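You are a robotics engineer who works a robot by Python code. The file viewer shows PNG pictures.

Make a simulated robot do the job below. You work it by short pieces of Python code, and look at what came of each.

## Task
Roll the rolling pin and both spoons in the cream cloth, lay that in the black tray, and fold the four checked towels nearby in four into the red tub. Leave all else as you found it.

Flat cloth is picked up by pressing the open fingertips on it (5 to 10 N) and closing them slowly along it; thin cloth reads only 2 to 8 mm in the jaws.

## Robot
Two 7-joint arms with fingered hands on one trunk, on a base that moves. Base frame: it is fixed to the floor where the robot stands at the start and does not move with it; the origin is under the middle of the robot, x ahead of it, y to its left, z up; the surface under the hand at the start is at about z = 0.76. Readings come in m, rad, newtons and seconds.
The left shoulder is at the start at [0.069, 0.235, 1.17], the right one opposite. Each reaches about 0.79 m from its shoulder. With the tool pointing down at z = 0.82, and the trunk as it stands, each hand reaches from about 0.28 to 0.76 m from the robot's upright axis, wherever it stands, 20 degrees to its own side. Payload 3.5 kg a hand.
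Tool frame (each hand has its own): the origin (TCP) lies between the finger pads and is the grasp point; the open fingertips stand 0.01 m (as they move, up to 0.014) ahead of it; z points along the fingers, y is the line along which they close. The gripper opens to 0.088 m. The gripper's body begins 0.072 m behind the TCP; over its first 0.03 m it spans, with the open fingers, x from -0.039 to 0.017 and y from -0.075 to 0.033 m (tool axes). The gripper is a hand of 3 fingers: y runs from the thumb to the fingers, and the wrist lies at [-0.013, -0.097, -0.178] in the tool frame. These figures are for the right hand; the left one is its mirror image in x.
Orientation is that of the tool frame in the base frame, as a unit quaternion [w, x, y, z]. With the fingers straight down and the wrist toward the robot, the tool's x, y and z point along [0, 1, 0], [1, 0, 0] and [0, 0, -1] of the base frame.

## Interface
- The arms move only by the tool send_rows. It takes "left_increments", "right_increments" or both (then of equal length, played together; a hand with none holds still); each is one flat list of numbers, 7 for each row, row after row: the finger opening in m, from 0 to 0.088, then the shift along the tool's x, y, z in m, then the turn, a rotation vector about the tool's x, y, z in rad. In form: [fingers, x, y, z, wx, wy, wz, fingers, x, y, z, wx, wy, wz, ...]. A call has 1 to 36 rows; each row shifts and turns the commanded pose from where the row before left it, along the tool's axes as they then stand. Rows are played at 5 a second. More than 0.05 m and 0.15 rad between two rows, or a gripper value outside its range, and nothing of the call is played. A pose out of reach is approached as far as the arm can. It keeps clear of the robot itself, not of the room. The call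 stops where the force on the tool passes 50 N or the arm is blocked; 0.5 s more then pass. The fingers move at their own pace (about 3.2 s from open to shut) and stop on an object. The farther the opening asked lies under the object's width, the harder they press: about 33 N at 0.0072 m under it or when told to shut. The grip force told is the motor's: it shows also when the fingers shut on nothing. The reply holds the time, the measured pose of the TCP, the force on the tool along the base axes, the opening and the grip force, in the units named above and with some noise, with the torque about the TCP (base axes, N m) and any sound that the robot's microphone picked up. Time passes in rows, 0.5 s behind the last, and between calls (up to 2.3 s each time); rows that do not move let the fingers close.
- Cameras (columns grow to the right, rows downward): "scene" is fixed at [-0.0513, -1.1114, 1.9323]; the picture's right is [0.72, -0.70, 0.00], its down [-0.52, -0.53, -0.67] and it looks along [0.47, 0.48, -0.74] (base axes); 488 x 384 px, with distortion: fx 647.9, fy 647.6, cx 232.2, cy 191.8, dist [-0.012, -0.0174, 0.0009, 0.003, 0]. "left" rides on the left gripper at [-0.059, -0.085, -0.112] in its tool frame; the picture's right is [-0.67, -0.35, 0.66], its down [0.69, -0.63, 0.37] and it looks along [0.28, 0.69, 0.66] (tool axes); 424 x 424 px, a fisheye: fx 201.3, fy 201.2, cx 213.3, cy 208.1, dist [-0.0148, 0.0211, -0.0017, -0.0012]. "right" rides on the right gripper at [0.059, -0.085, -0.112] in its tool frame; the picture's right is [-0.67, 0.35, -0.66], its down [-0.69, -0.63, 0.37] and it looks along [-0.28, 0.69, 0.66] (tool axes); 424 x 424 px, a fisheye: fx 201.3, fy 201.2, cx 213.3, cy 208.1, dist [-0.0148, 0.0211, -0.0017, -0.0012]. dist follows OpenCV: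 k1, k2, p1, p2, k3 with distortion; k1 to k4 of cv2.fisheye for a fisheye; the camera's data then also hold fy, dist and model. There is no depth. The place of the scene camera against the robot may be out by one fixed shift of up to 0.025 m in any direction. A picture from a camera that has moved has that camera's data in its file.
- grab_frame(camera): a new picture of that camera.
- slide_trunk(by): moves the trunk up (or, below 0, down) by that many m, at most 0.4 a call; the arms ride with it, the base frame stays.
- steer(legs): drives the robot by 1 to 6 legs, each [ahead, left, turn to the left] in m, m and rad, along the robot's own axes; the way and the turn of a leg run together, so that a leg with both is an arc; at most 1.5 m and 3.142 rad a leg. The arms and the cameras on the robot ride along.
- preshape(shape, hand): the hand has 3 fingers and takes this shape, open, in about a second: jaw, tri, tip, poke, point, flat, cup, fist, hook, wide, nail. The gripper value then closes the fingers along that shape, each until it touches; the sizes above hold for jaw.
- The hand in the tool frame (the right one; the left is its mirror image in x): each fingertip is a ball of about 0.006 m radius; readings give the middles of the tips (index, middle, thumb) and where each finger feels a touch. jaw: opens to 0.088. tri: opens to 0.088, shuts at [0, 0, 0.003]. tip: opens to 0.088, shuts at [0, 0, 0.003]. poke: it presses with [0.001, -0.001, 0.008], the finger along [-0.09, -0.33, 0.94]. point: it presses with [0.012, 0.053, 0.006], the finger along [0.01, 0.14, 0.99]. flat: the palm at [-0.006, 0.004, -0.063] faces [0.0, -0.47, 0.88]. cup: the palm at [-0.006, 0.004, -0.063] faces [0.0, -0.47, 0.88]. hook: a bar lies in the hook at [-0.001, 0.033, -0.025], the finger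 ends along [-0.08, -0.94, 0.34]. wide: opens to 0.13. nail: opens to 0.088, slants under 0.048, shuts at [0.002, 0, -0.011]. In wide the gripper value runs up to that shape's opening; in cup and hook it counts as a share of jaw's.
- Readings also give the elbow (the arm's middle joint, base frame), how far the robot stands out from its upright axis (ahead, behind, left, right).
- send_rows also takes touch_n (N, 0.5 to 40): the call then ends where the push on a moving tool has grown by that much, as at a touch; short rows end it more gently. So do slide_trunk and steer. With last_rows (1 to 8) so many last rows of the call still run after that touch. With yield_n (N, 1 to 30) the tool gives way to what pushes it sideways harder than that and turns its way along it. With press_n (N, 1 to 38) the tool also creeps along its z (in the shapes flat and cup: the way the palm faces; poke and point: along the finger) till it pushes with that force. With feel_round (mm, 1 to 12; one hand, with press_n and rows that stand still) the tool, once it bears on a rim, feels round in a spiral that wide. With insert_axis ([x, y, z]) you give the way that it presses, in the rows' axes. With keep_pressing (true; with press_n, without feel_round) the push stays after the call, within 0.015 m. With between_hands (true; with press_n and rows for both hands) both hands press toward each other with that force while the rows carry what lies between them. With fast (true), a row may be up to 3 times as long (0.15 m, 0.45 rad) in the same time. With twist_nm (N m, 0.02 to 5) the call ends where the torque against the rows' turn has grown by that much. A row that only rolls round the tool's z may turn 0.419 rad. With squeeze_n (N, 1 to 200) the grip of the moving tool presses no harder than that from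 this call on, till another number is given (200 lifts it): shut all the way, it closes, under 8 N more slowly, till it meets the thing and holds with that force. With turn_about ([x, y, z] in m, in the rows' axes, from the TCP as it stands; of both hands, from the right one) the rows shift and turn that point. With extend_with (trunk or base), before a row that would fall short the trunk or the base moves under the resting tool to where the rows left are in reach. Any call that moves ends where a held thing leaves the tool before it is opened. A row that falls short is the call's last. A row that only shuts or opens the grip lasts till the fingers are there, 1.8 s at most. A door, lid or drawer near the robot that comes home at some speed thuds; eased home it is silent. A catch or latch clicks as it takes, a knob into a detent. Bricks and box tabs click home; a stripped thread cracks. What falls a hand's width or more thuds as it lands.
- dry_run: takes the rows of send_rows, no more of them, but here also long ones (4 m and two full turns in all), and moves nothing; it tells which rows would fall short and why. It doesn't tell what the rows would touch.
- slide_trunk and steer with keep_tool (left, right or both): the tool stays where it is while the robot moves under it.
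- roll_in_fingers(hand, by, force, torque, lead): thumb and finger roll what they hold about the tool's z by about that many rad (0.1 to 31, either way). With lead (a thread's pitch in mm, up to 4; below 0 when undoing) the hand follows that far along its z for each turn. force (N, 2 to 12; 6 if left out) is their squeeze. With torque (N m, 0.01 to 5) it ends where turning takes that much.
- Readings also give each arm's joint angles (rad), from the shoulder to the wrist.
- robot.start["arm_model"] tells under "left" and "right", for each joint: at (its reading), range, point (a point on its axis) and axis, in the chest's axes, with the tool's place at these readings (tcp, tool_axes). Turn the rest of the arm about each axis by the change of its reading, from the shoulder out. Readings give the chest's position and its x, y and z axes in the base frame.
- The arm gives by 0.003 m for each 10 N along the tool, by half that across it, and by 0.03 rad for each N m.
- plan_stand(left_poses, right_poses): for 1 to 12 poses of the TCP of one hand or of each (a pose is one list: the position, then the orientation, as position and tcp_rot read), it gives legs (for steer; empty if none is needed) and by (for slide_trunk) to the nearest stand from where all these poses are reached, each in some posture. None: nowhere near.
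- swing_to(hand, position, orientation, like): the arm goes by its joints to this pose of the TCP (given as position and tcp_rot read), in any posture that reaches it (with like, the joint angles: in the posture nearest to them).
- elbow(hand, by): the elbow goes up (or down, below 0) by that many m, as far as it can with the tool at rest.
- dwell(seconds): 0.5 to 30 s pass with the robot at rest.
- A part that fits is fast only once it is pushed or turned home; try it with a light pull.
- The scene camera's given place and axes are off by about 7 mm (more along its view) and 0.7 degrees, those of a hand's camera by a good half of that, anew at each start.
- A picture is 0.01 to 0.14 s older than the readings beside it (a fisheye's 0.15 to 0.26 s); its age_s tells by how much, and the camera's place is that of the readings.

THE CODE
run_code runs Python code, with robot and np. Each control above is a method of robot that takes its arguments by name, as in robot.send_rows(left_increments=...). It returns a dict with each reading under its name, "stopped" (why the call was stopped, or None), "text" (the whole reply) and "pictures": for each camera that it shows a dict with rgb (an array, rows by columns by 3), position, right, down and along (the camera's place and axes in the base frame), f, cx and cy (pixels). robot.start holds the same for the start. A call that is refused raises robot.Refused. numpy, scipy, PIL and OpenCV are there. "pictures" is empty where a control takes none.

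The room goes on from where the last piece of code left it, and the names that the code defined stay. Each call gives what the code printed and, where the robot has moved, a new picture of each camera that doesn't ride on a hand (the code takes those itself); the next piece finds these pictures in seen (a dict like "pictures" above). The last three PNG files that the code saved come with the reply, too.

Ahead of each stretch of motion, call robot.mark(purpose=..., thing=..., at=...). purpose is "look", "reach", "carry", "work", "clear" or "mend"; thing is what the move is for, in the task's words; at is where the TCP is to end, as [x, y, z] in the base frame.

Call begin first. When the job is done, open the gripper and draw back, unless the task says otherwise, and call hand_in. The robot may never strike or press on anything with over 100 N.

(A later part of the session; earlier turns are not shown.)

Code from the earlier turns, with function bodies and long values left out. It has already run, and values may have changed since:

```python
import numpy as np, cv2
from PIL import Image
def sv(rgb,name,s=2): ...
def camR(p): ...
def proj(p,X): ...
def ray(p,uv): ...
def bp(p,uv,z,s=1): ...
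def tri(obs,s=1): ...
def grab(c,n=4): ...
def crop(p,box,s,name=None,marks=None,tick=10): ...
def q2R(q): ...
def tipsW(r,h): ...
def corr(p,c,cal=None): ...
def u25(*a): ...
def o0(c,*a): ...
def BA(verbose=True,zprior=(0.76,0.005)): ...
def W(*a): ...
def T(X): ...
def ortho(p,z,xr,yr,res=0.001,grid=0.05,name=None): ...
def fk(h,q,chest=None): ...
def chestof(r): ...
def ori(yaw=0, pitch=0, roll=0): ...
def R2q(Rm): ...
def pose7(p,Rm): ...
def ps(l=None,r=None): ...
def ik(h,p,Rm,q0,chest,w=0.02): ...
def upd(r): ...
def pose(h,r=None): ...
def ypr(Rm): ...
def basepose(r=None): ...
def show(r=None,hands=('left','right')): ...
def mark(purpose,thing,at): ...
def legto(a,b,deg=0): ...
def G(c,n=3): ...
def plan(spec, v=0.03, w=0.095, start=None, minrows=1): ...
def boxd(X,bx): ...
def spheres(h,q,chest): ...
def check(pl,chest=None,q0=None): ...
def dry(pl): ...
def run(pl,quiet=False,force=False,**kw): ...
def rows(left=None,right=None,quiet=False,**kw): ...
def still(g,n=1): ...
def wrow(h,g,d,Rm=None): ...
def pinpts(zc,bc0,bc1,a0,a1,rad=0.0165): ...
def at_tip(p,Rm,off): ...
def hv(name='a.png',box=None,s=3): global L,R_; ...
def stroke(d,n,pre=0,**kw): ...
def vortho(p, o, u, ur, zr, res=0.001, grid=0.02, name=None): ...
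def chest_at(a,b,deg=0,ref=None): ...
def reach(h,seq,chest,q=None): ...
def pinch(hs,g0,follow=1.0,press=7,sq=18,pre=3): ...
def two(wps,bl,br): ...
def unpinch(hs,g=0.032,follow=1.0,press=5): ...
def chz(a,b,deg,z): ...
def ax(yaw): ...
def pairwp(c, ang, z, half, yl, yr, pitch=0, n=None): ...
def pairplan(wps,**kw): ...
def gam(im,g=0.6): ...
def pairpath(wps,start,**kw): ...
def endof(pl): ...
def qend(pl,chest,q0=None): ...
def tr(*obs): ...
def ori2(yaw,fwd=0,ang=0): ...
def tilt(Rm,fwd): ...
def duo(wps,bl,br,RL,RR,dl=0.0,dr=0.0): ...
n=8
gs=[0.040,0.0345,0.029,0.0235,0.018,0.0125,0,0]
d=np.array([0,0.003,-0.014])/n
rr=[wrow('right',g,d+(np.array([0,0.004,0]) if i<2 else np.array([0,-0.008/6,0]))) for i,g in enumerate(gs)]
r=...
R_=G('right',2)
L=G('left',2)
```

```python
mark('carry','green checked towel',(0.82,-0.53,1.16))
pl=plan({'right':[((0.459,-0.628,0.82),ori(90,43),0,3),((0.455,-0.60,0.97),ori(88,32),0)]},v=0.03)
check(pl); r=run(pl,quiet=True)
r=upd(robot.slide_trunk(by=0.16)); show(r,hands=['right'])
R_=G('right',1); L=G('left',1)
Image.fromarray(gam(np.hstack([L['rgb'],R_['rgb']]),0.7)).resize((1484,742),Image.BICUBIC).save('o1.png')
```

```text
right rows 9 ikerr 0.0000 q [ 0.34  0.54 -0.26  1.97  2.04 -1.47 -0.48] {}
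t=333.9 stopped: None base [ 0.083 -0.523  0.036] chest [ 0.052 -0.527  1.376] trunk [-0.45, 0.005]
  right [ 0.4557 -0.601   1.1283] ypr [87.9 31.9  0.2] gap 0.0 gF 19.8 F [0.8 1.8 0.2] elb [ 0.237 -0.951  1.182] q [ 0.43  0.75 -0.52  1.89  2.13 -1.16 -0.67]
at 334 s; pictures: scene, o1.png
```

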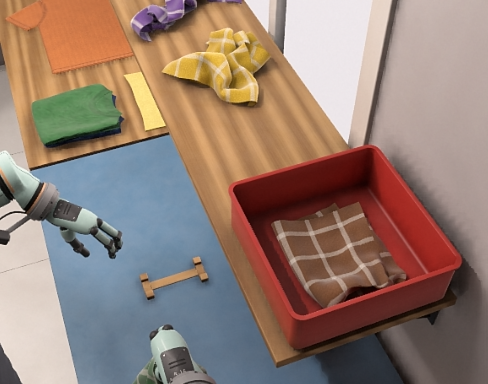

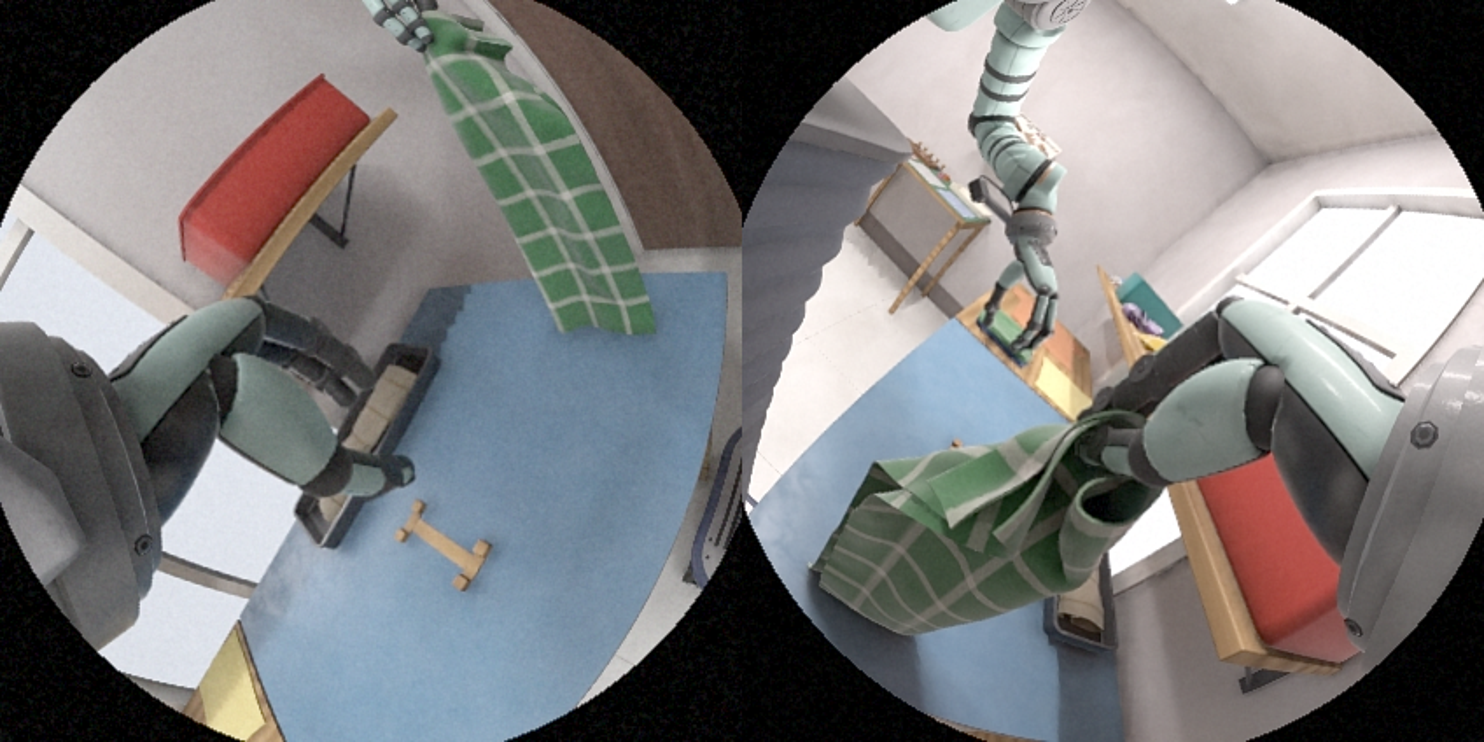

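```python
pl=plan({'right':[((0.465,-0.63,1.26),ori(60,33),0),((0.50,-0.68,1.45),ori(22,42),0),((0.58,-0.705,1.585),ori(0,52),0)]},v=0.035,w=0.11)
check(pl); r=run(pl,quiet=True)
r=upd(robot.steer(legs=[legto(0.083,-0.348,0)])); show(r)
R_=G('right',1); L=G('left',1); S=G('scene',1)
Image.fromarray(gam(np.hstack([L['rgb'],R_['rgb']]),0.7)).resize((1484,742),Image.BICUBIC).save('o1.png')
Image.fromarray(gam(S['rgb'],0.7)).resize((1220,960),Image.BICUBIC).save('o2.png')
```

```text
right rows 16 ikerr 0.0002 q [ 1.37  0.92 -0.37  2.05  1.13 -1.96  1.5 ] {}
t=340.8 stopped: None base [ 0.08  -0.349  0.265] chest [ 0.052 -0.346  1.375] trunk [-0.449, 0.005]
  left [ 0.41   -0.1504  1.0294] ypr [-29.8  15.2   0.3] gap 0.0397 gF 0.1 F [-0.4  0.   0. ] elb [0.097 0.136 1.2  ] q [-0.06  1.   -0.57  2.32  0.53 -0.86  0.79]
  right [ 0.579  -0.5239  1.5873] ypr [-0.1 52.2  0. ] gap 0.0 gF 19.7 F [ 2.2 -0.5 -0.4] elb [ 0.343 -0.77   1.451] q [ 1.46  1.04 -0.51  2.05  1.17 -1.87  1.59]
at 341 s; pictures: scene, o1.png, o2.png
```

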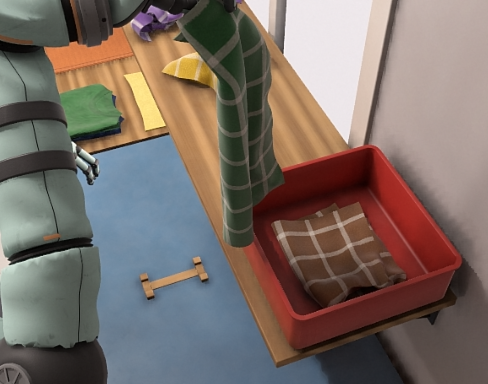

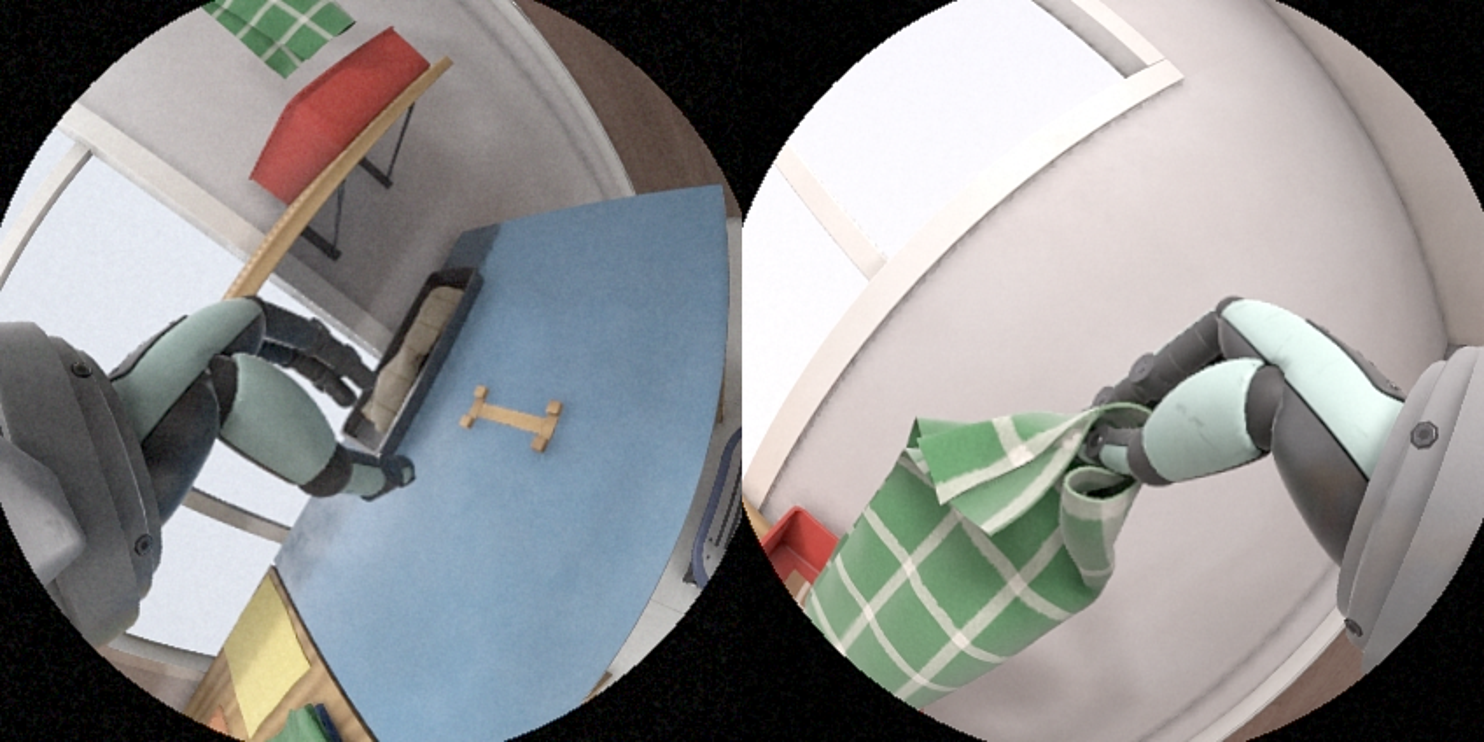

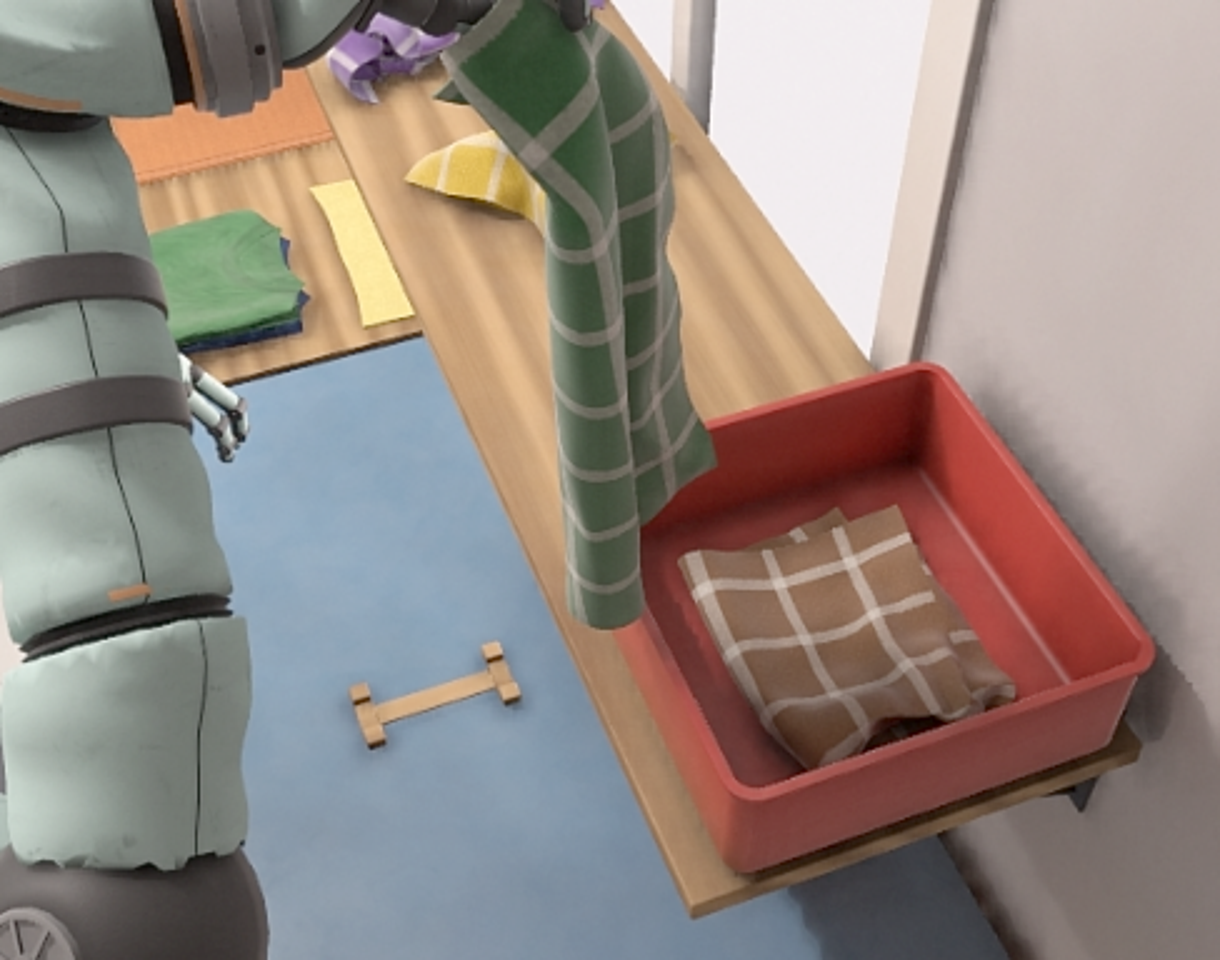

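```python
mark('work','green checked towel',(0.805,-0.53,1.16))
cb=-0.533
pl=plan({'right':[((0.72,cb,1.583),ori(0,52),0),((0.80,cb,1.555),ori(0,50),0,4),((0.828,cb,1.49),ori(0,47),0,4),((0.815,cb,1.452),ori(0,44),0,3),((0.735,cb,1.37),ori(0,35),0),((0.652,cb,1.30),ori(0,25),0,5)]},v=0.026)
check(pl); r=run(pl)
R_=G('right',2); S=G('scene',3)
a=ortho(S,1.125,(0.60,0.89),(-0.68,-0.39),0.0004,0.02); b=crop(S,(230,140,430,340),725/200)
Image.fromarray(gam(np.hstack([a,b[:725]]),0.7)).save('o2.png')
Image.fromarray(gam(R_['rgb'],0.7)).resize((848,848),Image.BICUBIC).save('o1.png')
```

```text
right rows 26 ikerr 0.0000 q [ 1.06  0.96 -0.75  1.92  1.   -1.57  1.52] {'wall': (0.045, 'finger', 15)}
t=347.3 stopped: None base [ 0.08  -0.349  0.265] chest [ 0.052 -0.35   1.375] trunk [-0.449, 0.005]
  right [ 0.6522 -0.5361  1.3004] ypr [-0.2 25.   0.2] gap 0.0 gF 20.1 F [ 1.8  0.6 -1.3] elb [ 0.338 -0.775  1.324] q [ 1.03  0.92 -0.69  1.92  1.   -1.62  1.5 ]
  > right joints allow a turn about the tool's z of: [1.92, -5.061]
at 347 s; pictures: scene, o2.png, o1.png
```

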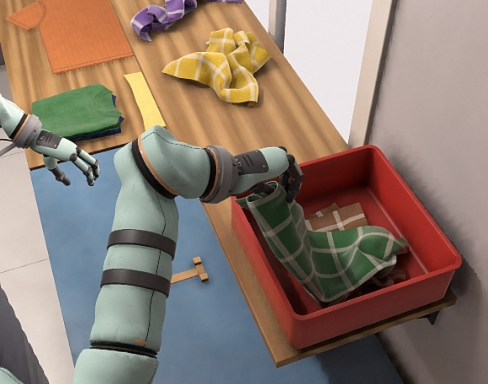

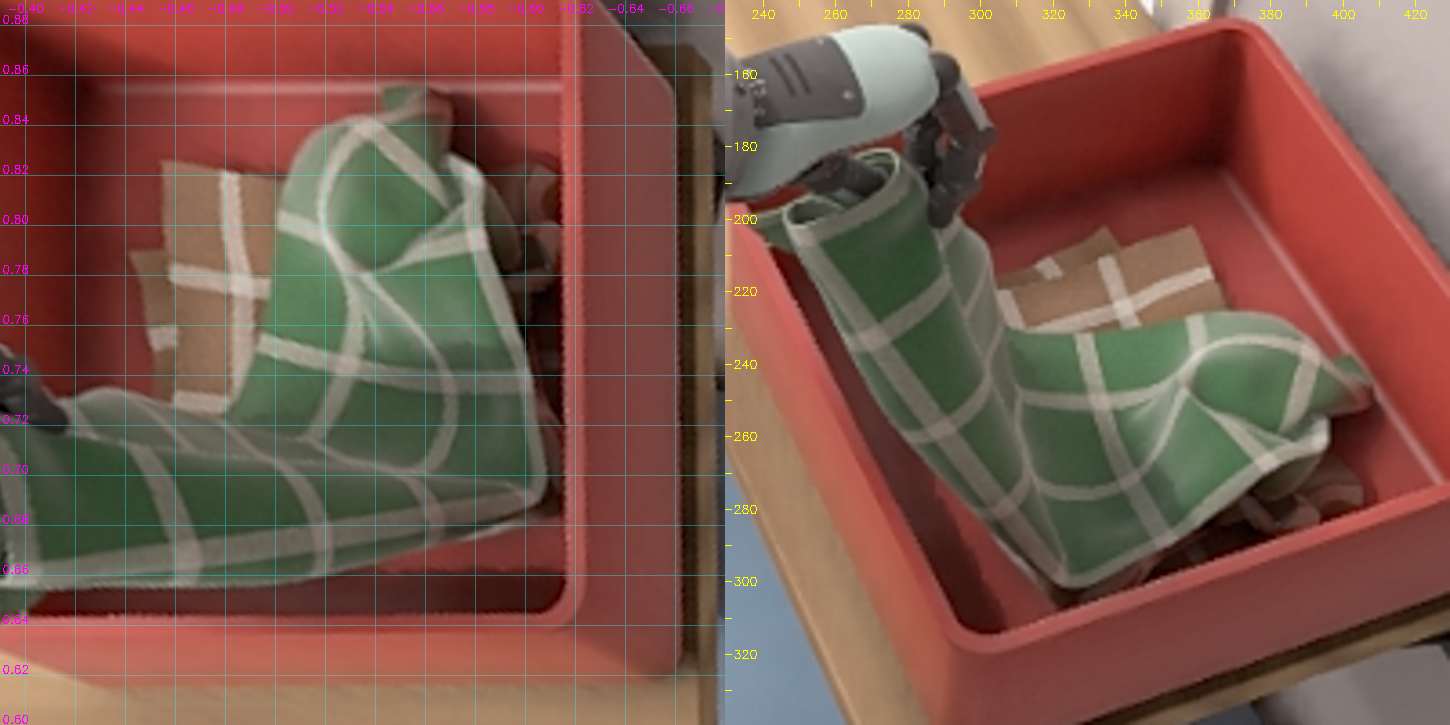

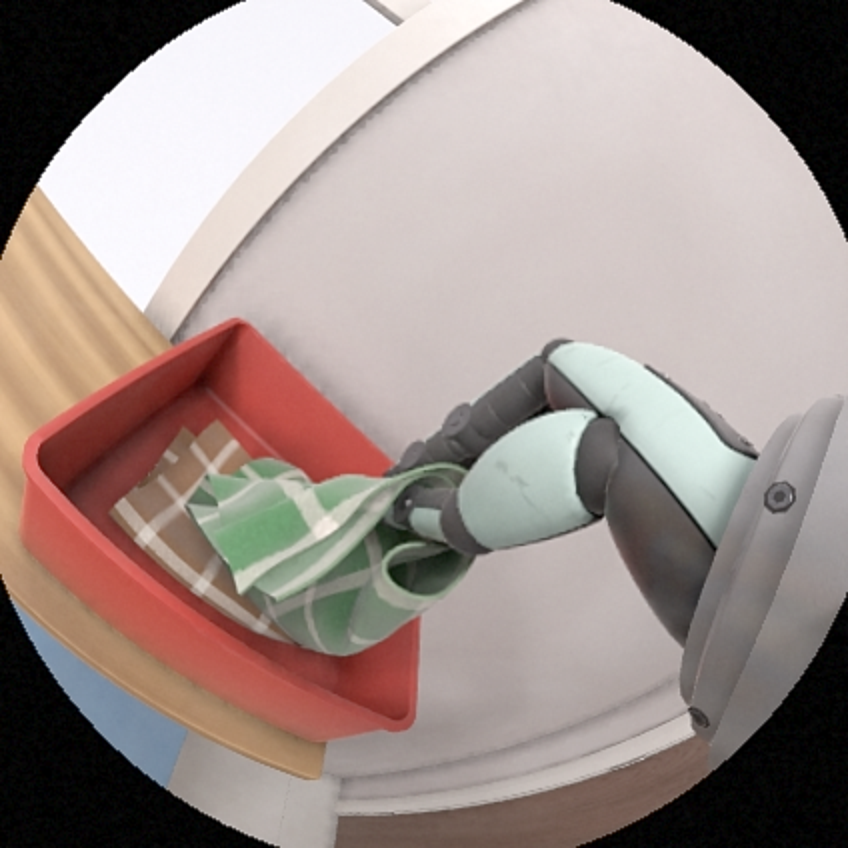

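```python
mark('mend','green checked towel',(0.645,-0.10,1.47))
pl=plan({'right':[((0.69,-0.533,1.40),ori(0,33),0),((0.73,-0.53,1.52),ori(10,40),0),((0.69,-0.49,1.585),ori(40,42),0),((0.645,-0.42,1.585),ori(75,40),0)]},v=0.03,w=0.11)
check(pl); r=run(pl,quiet=True)
r=upd(robot.steer(legs=[legto(0.083,-0.16,0)])); show(r)
R_=G('right',1); L=G('left',1); S=G('scene',1)
Image.fromarray(gam(np.hstack([L['rgb'],R_['rgb']]),0.7)).resize((1484,742),Image.BICUBIC).save('o1.png')
Image.fromarray(gam(S['rgb'],0.7)).resize((1220,960),Image.BICUBIC).save('o2.png')
```

```text
right rows 19 ikerr 0.0000 q [ 1.64  0.56 -0.17  0.79  2.25 -1.7  -0.13] {}
t=353.8 stopped: None base [ 0.083 -0.158 -0.766] chest [ 0.057 -0.154  1.377] trunk [-0.452, 0.003]
  left [0.4158 0.0384 1.0293] ypr [-30.3  15.2   0.2] gap 0.0397 gF 0.0 F [-0.1 -1.  -0.1] elb [0.105 0.327 1.201] q [-0.07  1.   -0.57  2.32  0.52 -0.86  0.78]
  right [ 0.6478 -0.228   1.5851] ypr [74.7 39.7 -0.1] gap 0.0 gF 19.8 F [-0.5  0.4  0.9] elb [ 0.399 -0.46   1.468] q [ 1.64  0.61 -0.28  0.83  2.32 -1.63 -0.15]
at 354 s; pictures: scene, o1.png, o2.png
```

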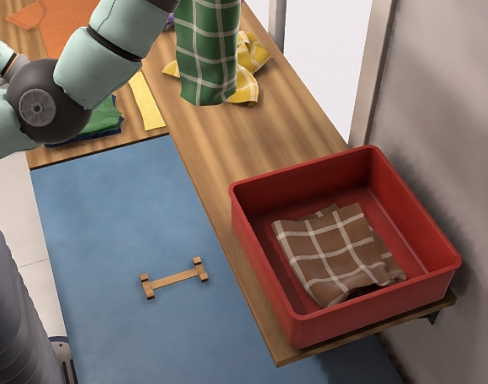

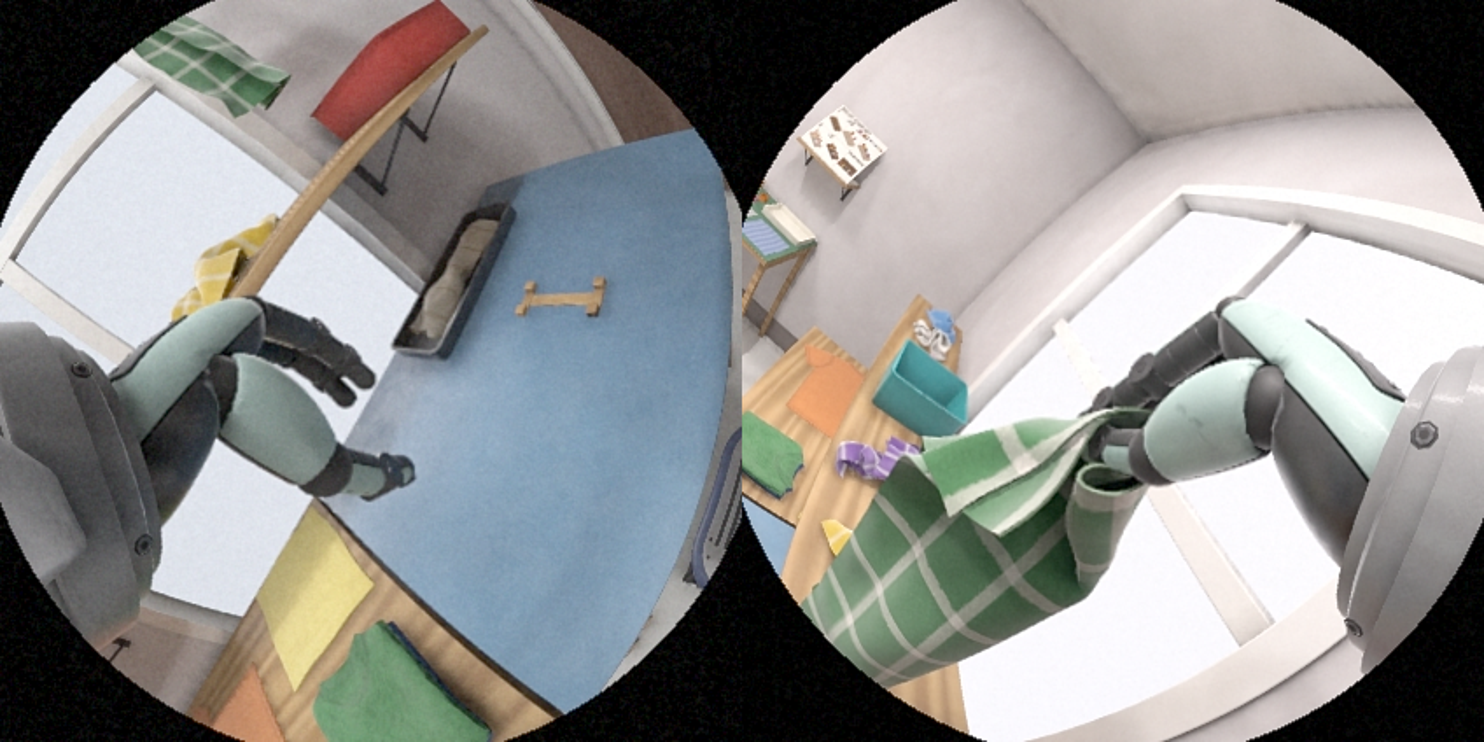

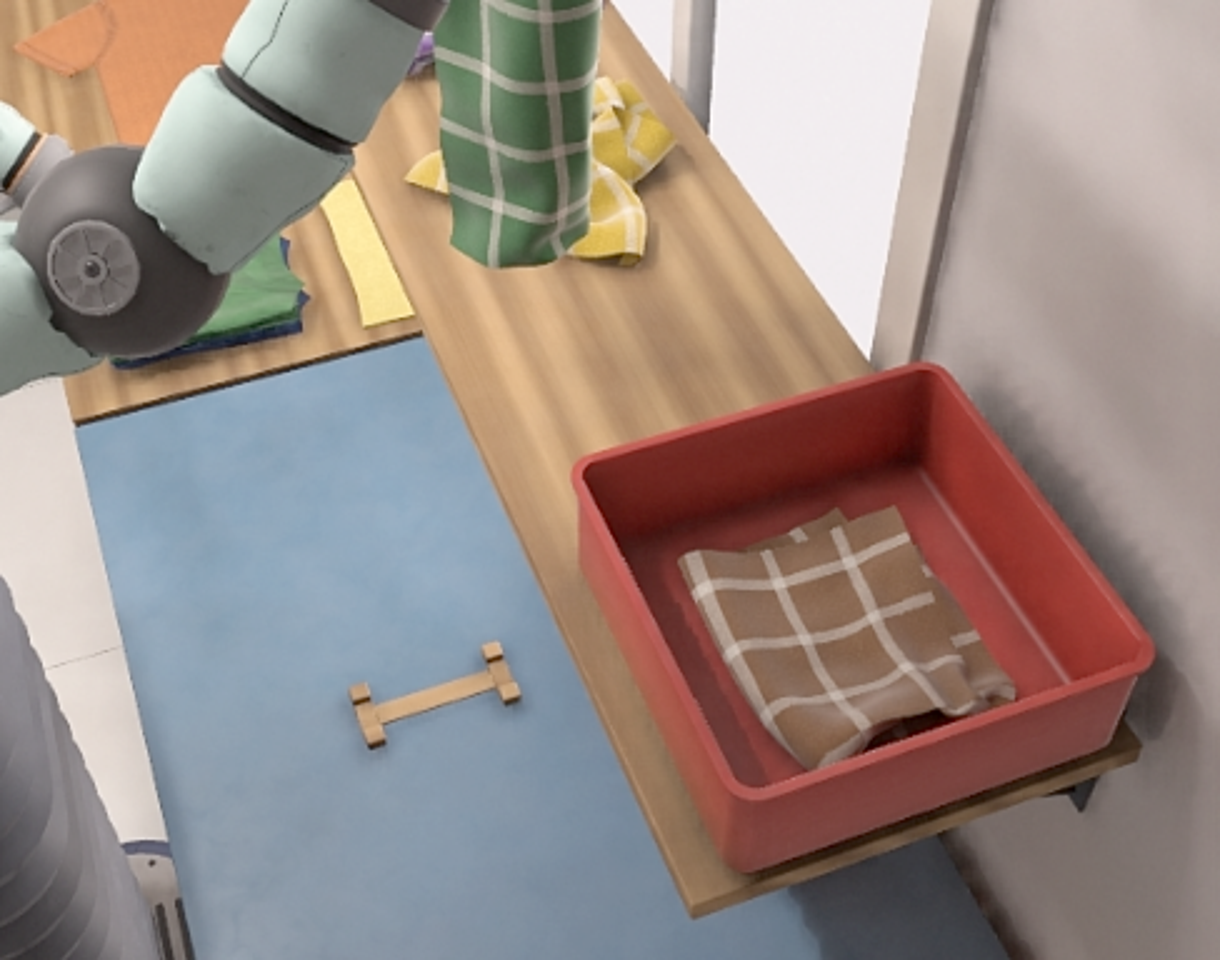

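```python
print(T(bp(S,(180.5,97.5),1.24)),T(bp(S,(222,104),1.235)),T(bp(S,(235,93),1.24)))
mark('work','green checked towel',(0.645,-0.385,1.27))
A0=0.645
pl=plan({'right':[((A0,-0.13,1.54),ori(88,38),0),((A0,-0.07,1.475),ori(92,36),0,5),((A0,-0.12,1.44),ori(92,30),0,3),((A0,-0.22,1.385),ori(90,22),0),((A0,-0.32,1.315),ori(90,14),0),((A0,-0.385,1.268),ori(90,8),0,4)]},v=0.026)
check(pl); r=run(pl)
R_=G('right',2); S=G('scene',3)
a=ortho(S,1.103,(0.55,0.80),(-0.40,-0.04),0.0005,0.02); b=ortho(R_,1.103,(0.55,0.80),(-0.40,-0.04),0.0005,0.02)
Image.fromarray(gam(np.hstack([a,b]),0.7)).save('o2.png')
Image.fromarray(gam(R_['rgb'],0.7)).resize((848,848),Image.BICUBIC).save('o1.png')
```

```text
[ 0.5988 -0.2377  1.24  ] [ 0.6584 -0.2711  1.235 ] [ 0.6857 -0.2581  1.24  ]
right rows 26 ikerr 0.0006 q [ 1.2   0.7  -0.41  0.83  2.44 -2.16 -0.49] {}
t=359.8 stopped: None base [ 0.083 -0.158 -0.766] chest [ 0.057 -0.158  1.377] trunk [-0.452, 0.003]
  right [ 0.6447 -0.3882  1.2676] ypr [89.9  8.2 -0.1] gap 0.0 gF 19.9 F [1.  1.3 1. ] elb [ 0.382 -0.519  1.34 ] q [ 1.18  0.67 -0.33  0.87  2.4  -2.21 -0.43]
  > right joints allow a turn about the tool's z of: [3.316, -0.349]
at 360 s; pictures: scene, o2.png, o1.png
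```

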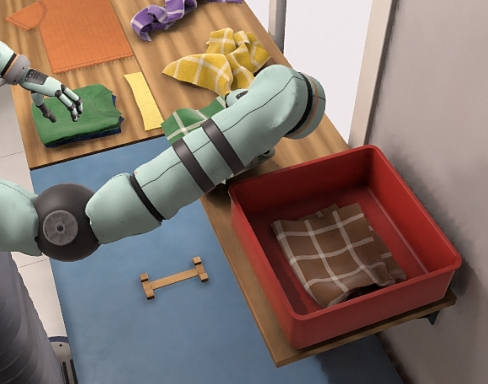

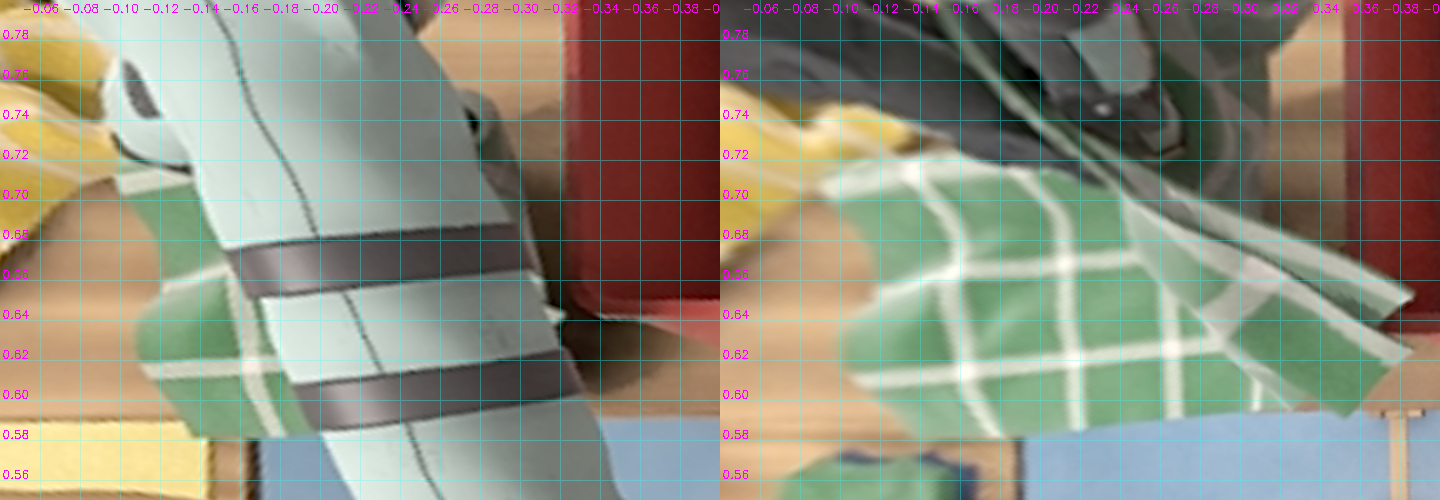

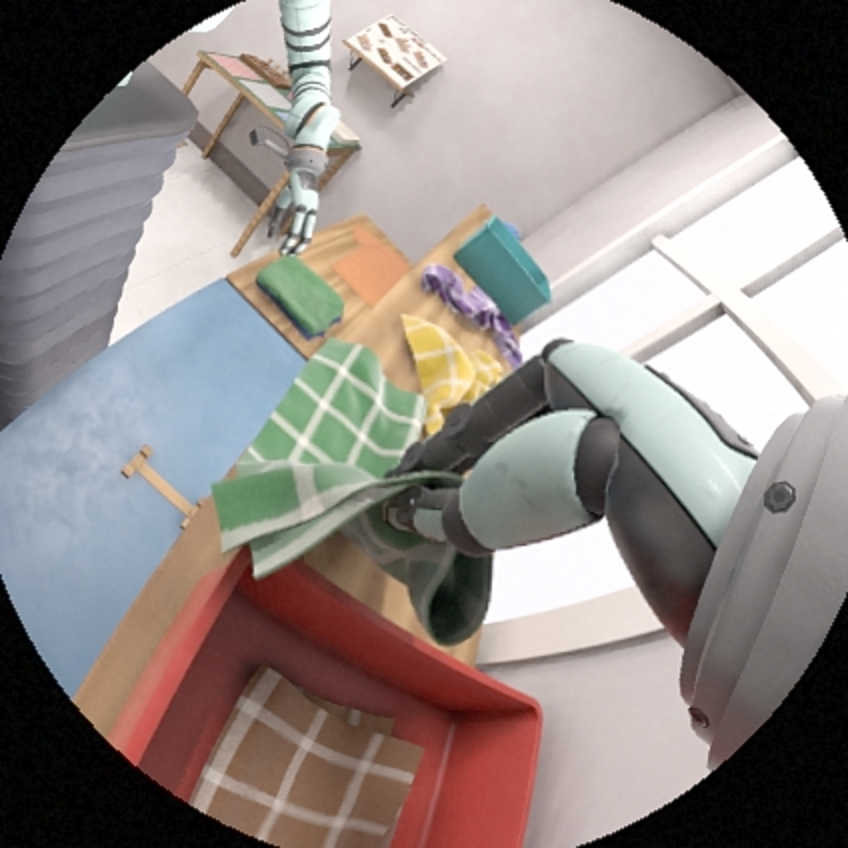

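```python
pl=plan({'right':[((0.644,-0.315,1.252),ori(90,6),0),((0.644,-0.225,1.21),ori(90,3),0),((0.644,-0.175,1.158),ori(90,0),0),((0.644,-0.163,1.130),ori(90,0),0,3)]},v=0.022)
check(pl); r=run(pl)
R_=G('right',2); S=G('scene',3)
a=ortho(S,1.11,(0.55,0.80),(-0.40,-0.04),0.0005,0.02); b=ortho(R_,1.11,(0.55,0.80),(-0.40,-0.04),0.0005,0.02)
Image.fromarray(gam(np.hstack([a,b]),0.7)).save('o2.png')
Image.fromarray(gam(R_['rgb'],0.7)).resize((848,848),Image.BICUBIC).save('o1.png')
```

```text
right rows 15 ikerr 0.0000 q [ 1.18  0.19 -0.53  0.74  1.81 -1.67 -0.58] {}
t=363.8 stopped: None base [ 0.083 -0.158 -0.766] chest [ 0.056 -0.157  1.377] trunk [-0.452, 0.003]
  right [ 0.6443 -0.1622  1.1297] ypr [90.1  0.2  0. ] gap 0.0 gF 20.7 F [2.9 0.9 1. ] elb [ 0.395 -0.381  1.288] q [ 1.17  0.19 -0.52  0.76  1.8  -1.68 -0.57]
  > right joints allow a turn about the tool's z of: [2.793, -0.175]
at 364 s; pictures: scene, o2.png, o1.png
```

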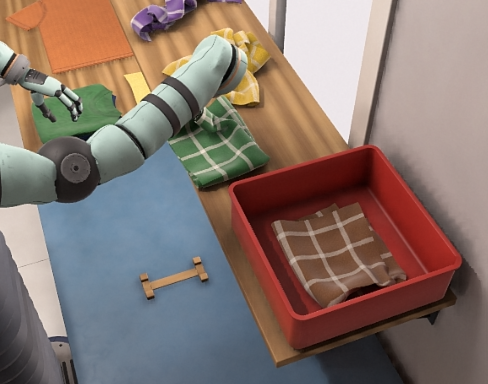

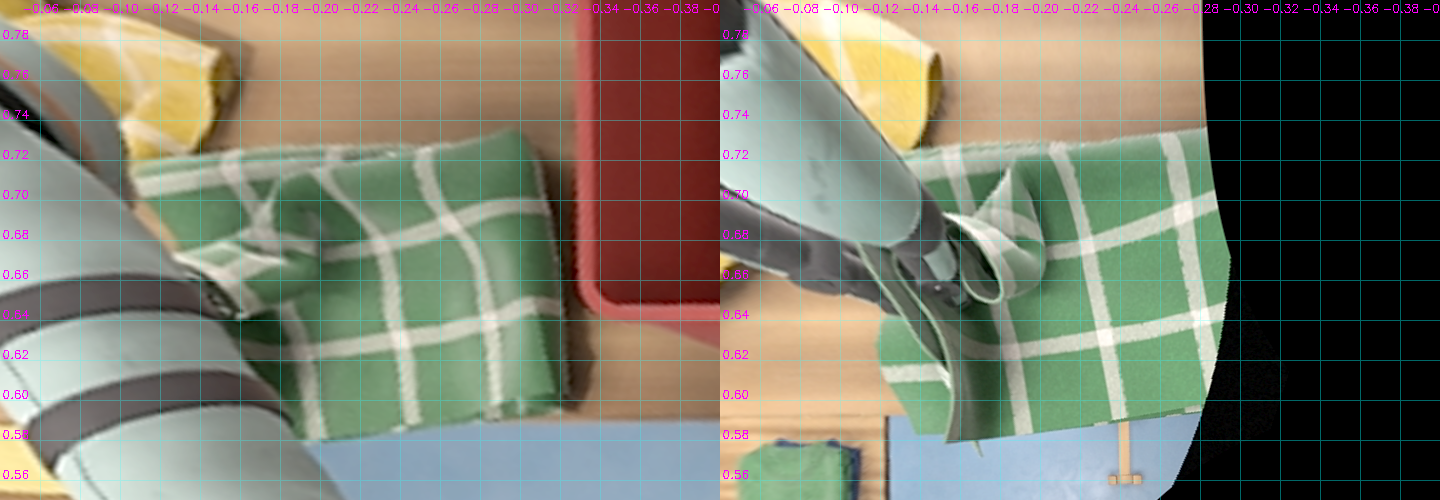

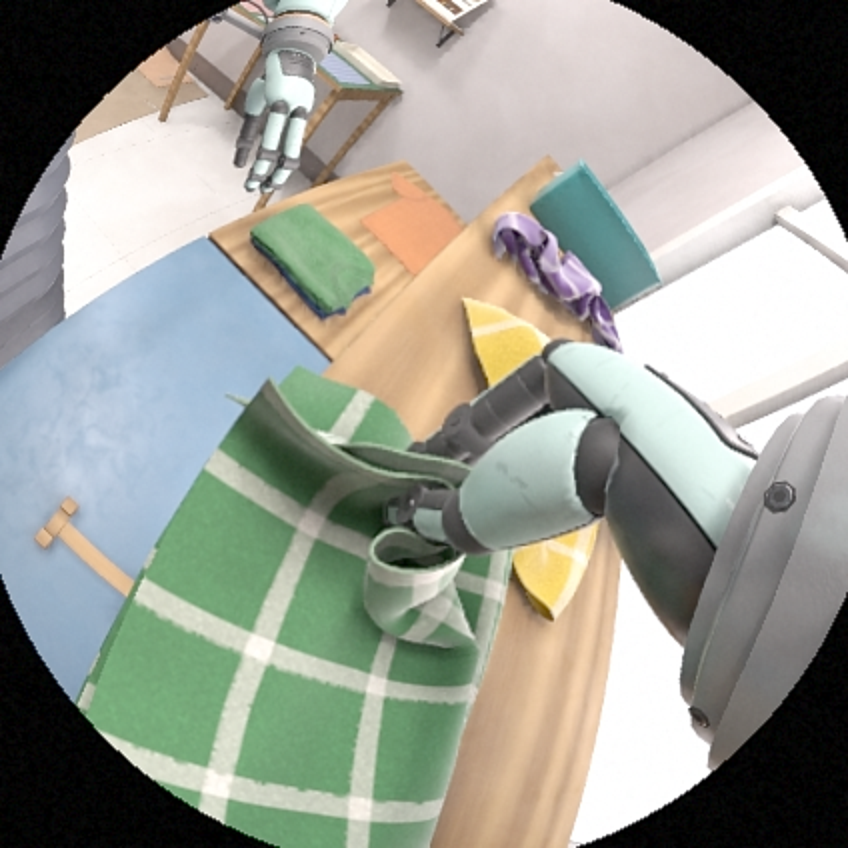

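```python
mark('clear','green checked towel',(0.66,-0.10,1.16))
n=8; g=0.046
r=rows(right=[wrow('right',g,(0,0.024/n,0))]*n+still(g,1))
R_=G('right',2); S=G('scene',3)
Image.fromarray(gam(np.hstack([crop(R_,(100,170,280,350),4),crop(S,(150,80,280,210),720/130)[:720]]),0.7)).save('o1.png')
```

```text
t=365.9 stopped: None base [ 0.083 -0.158 -0.766] chest [ 0.057 -0.157  1.377] trunk [-0.452, 0.003]
  right [ 0.6438 -0.1386  1.1295] ypr [90.1  0.1  0.1] gap 0.0451 gF 0.1 F [ 1.1 -0.4 -0.8] elb [ 0.396 -0.362  1.295] q [ 1.21  0.14 -0.52  0.69  1.78 -1.64 -0.59]
  > right joints allow a turn about the tool's z of: [2.618, -0.175]
at 366 s; pictures: scene, o1.png
```

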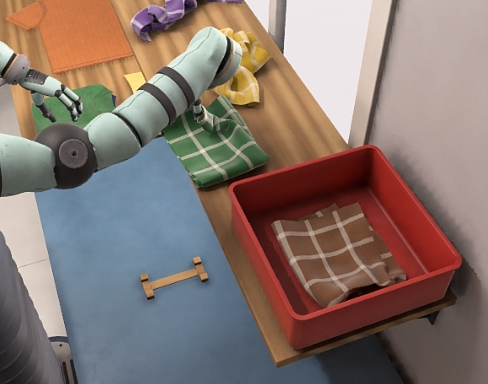

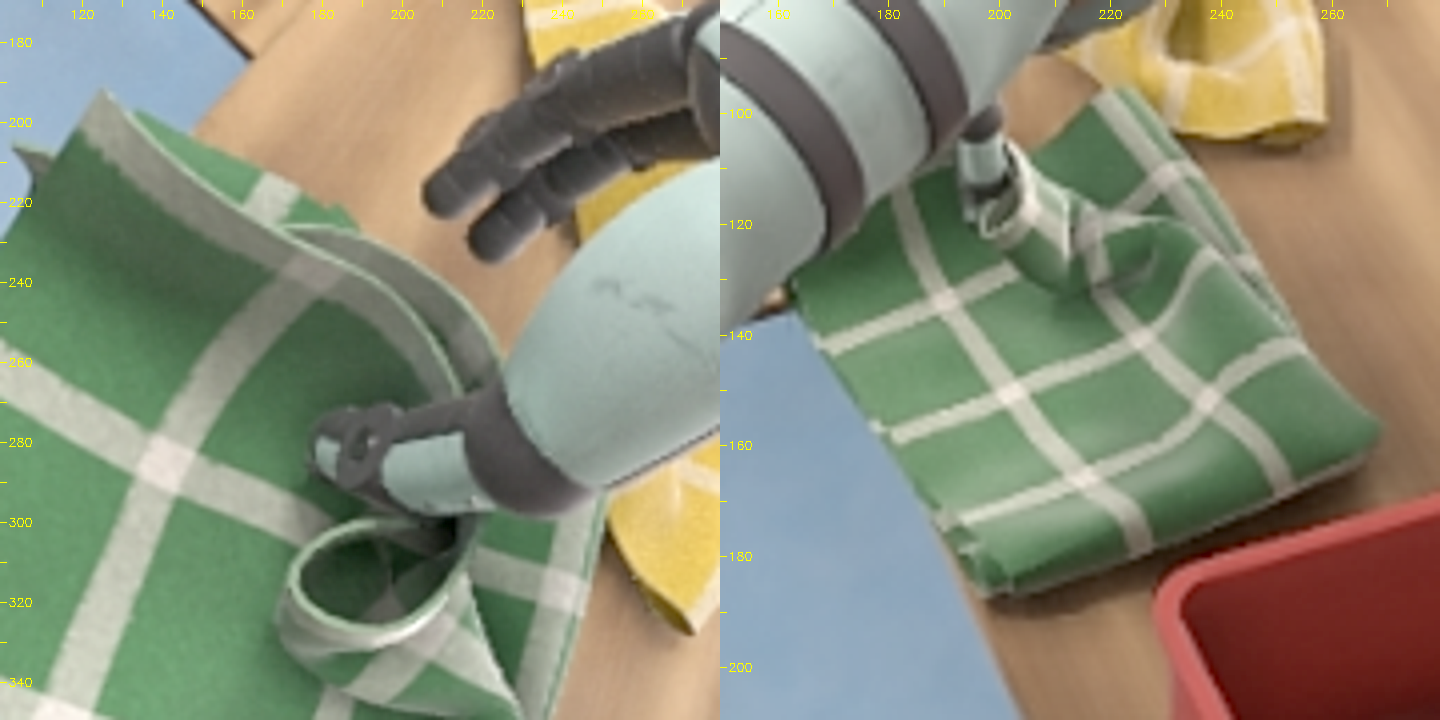

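```python
mark('work','green checked towel',(0.685,-0.095,1.13))
pl=plan({'right':[((0.660,-0.122,1.128),ori2(84,5),0.046,3),((0.685,-0.098,1.130),ori2(78,10),0.046,3)]},v=0.012)
check(pl); r=run(pl)
R_=G('right',2); S=G('scene',3)
Image.fromarray(gam(np.hstack([crop(R_,(100,190,280,370),4),crop(S,(150,80,280,210),720/130)[:720]]),0.7)).save('o1.png')
```

```text
right rows 6 ikerr 0.0000 q [ 1.26  0.07 -0.58  0.62  1.52 -1.26 -0.59] {'shelf': (0.049, 'finger', 3)}
t=367.4 stopped: None base [ 0.083 -0.158 -0.766] chest [ 0.057 -0.156  1.377] trunk [-0.452, 0.003]
  right [ 0.6853 -0.0978  1.1298] ypr [78.1  1.9 -9.6] gap 0.0454 gF 0.0 F [ 0.2 -0.8 -0.7] elb [ 0.394 -0.337  1.301] q [ 1.25  0.07 -0.57  0.63  1.51 -1.28 -0.57]
  > right joints allow a turn about the tool's z of: [1.92, 0.0]
at 367 s; pictures: scene, o1.png
```

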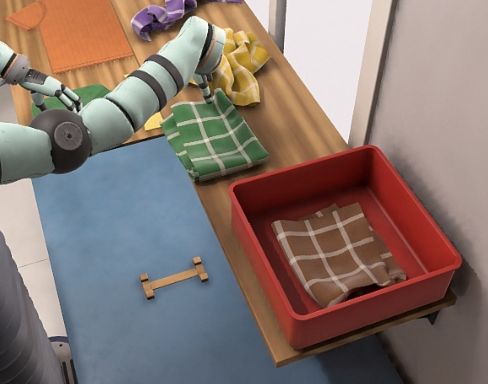

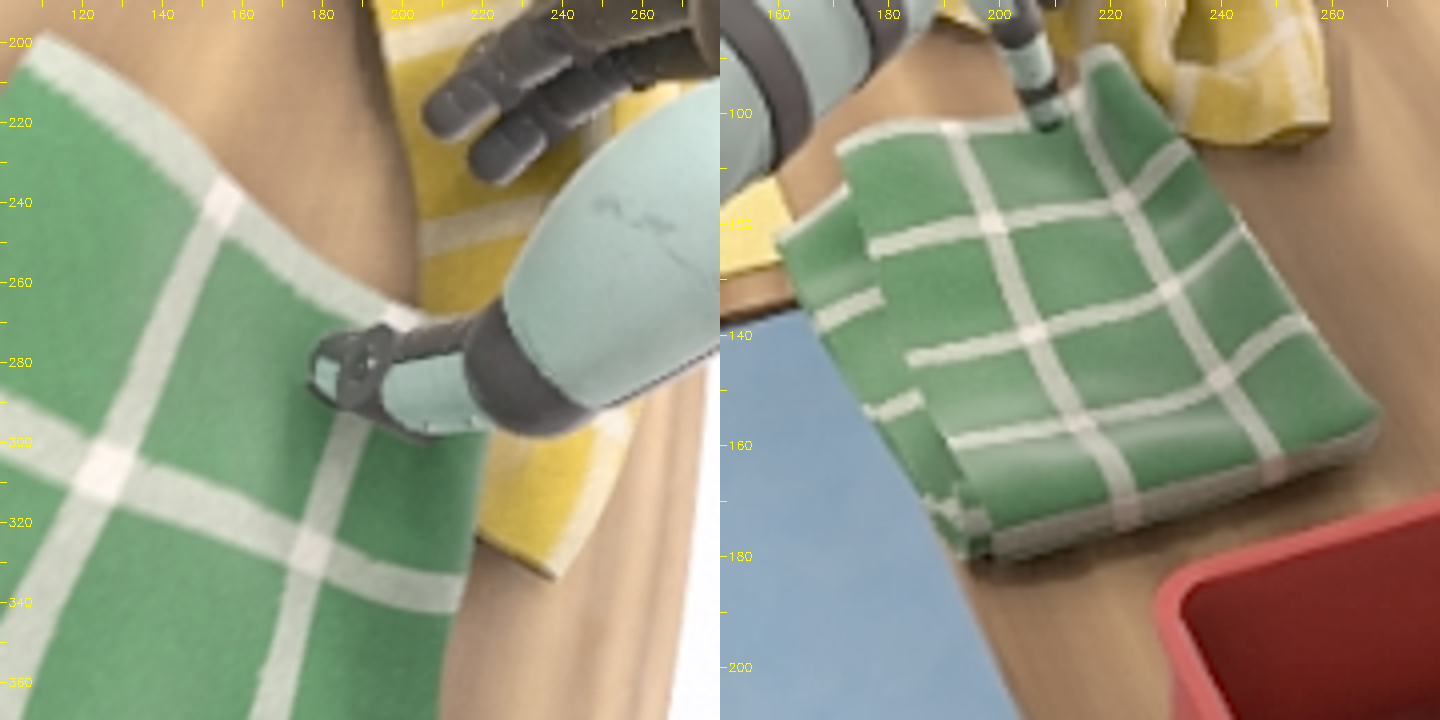

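```python
mark('reach','green checked towel',(0.615,-0.215,1.125))
RLp=ori2(-16,48); RRp=ori2(14,48)
pl=plan({'left':[((0.44,0.0,1.06),ori(-28,22),0.045),((0.49,-0.07,1.11),ori2(-22,36),0.052),((0.545,-0.145,1.135),RLp,0.058)],
         'right':[((0.675,-0.115,1.175),ori2(70,14),0.048,3),((0.60,-0.22,1.20),ori2(40,32),0.052),((0.548,-0.283,1.135),RRp,0.058)]},v=0.028,w=0.11)
check(pl); r=run(pl)
L=G('left',2); R_=G('right',2); S=G('scene',3)
a=ortho(S,1.11,(0.55,0.77),(-0.36,-0.07),0.0004,0.02)
Image.fromarray(gam(a,0.7)).save('o2.png')
Image.fromarray(gam(np.hstack([crop(L,(120,60,330,330),3),crop(R_,(94,60,304,330),3)]),0.7)).save('o1.png')
```

```text
left rows 14 ikerr 0.0000 q [ 0.26  0.19 -0.79  1.99 -0.44 -1.13  1.05] {}
right rows 14 ikerr 0.0000 q [ 0.    0.2  -0.42  2.13 -0.19 -0.78  0.56] {}
t=371.4 stopped: None base [ 0.083 -0.158 -0.766] chest [ 0.055 -0.159  1.377] trunk [-0.452, 0.003]
  left [ 0.5441 -0.1455  1.1356] ypr [-23.3  45.7  17.2] gap 0.057 gF 0.1 F [-0.5  1.5  0.9] elb [0.196 0.116 1.094] q [ 0.26  0.2  -0.79  2.   -0.44 -1.13  1.05]
  right [ 0.5482 -0.283   1.1344] ypr [ 20.5  46.2 -15.1] gap 0.0583 gF 0.2 F [-0.3 -1.3 -1.9] elb [ 0.144 -0.49   1.094] q [ 0.08  0.36 -0.53  2.14 -0.28 -0.89  0.85]
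  > left joints allow a turn about the tool's z of: [6.283, -0.524]
  > right joints allow a turn about the tool's z of: [0.524, -5.061]
at 371 s; pictures: scene, o2.png, o1.png
```

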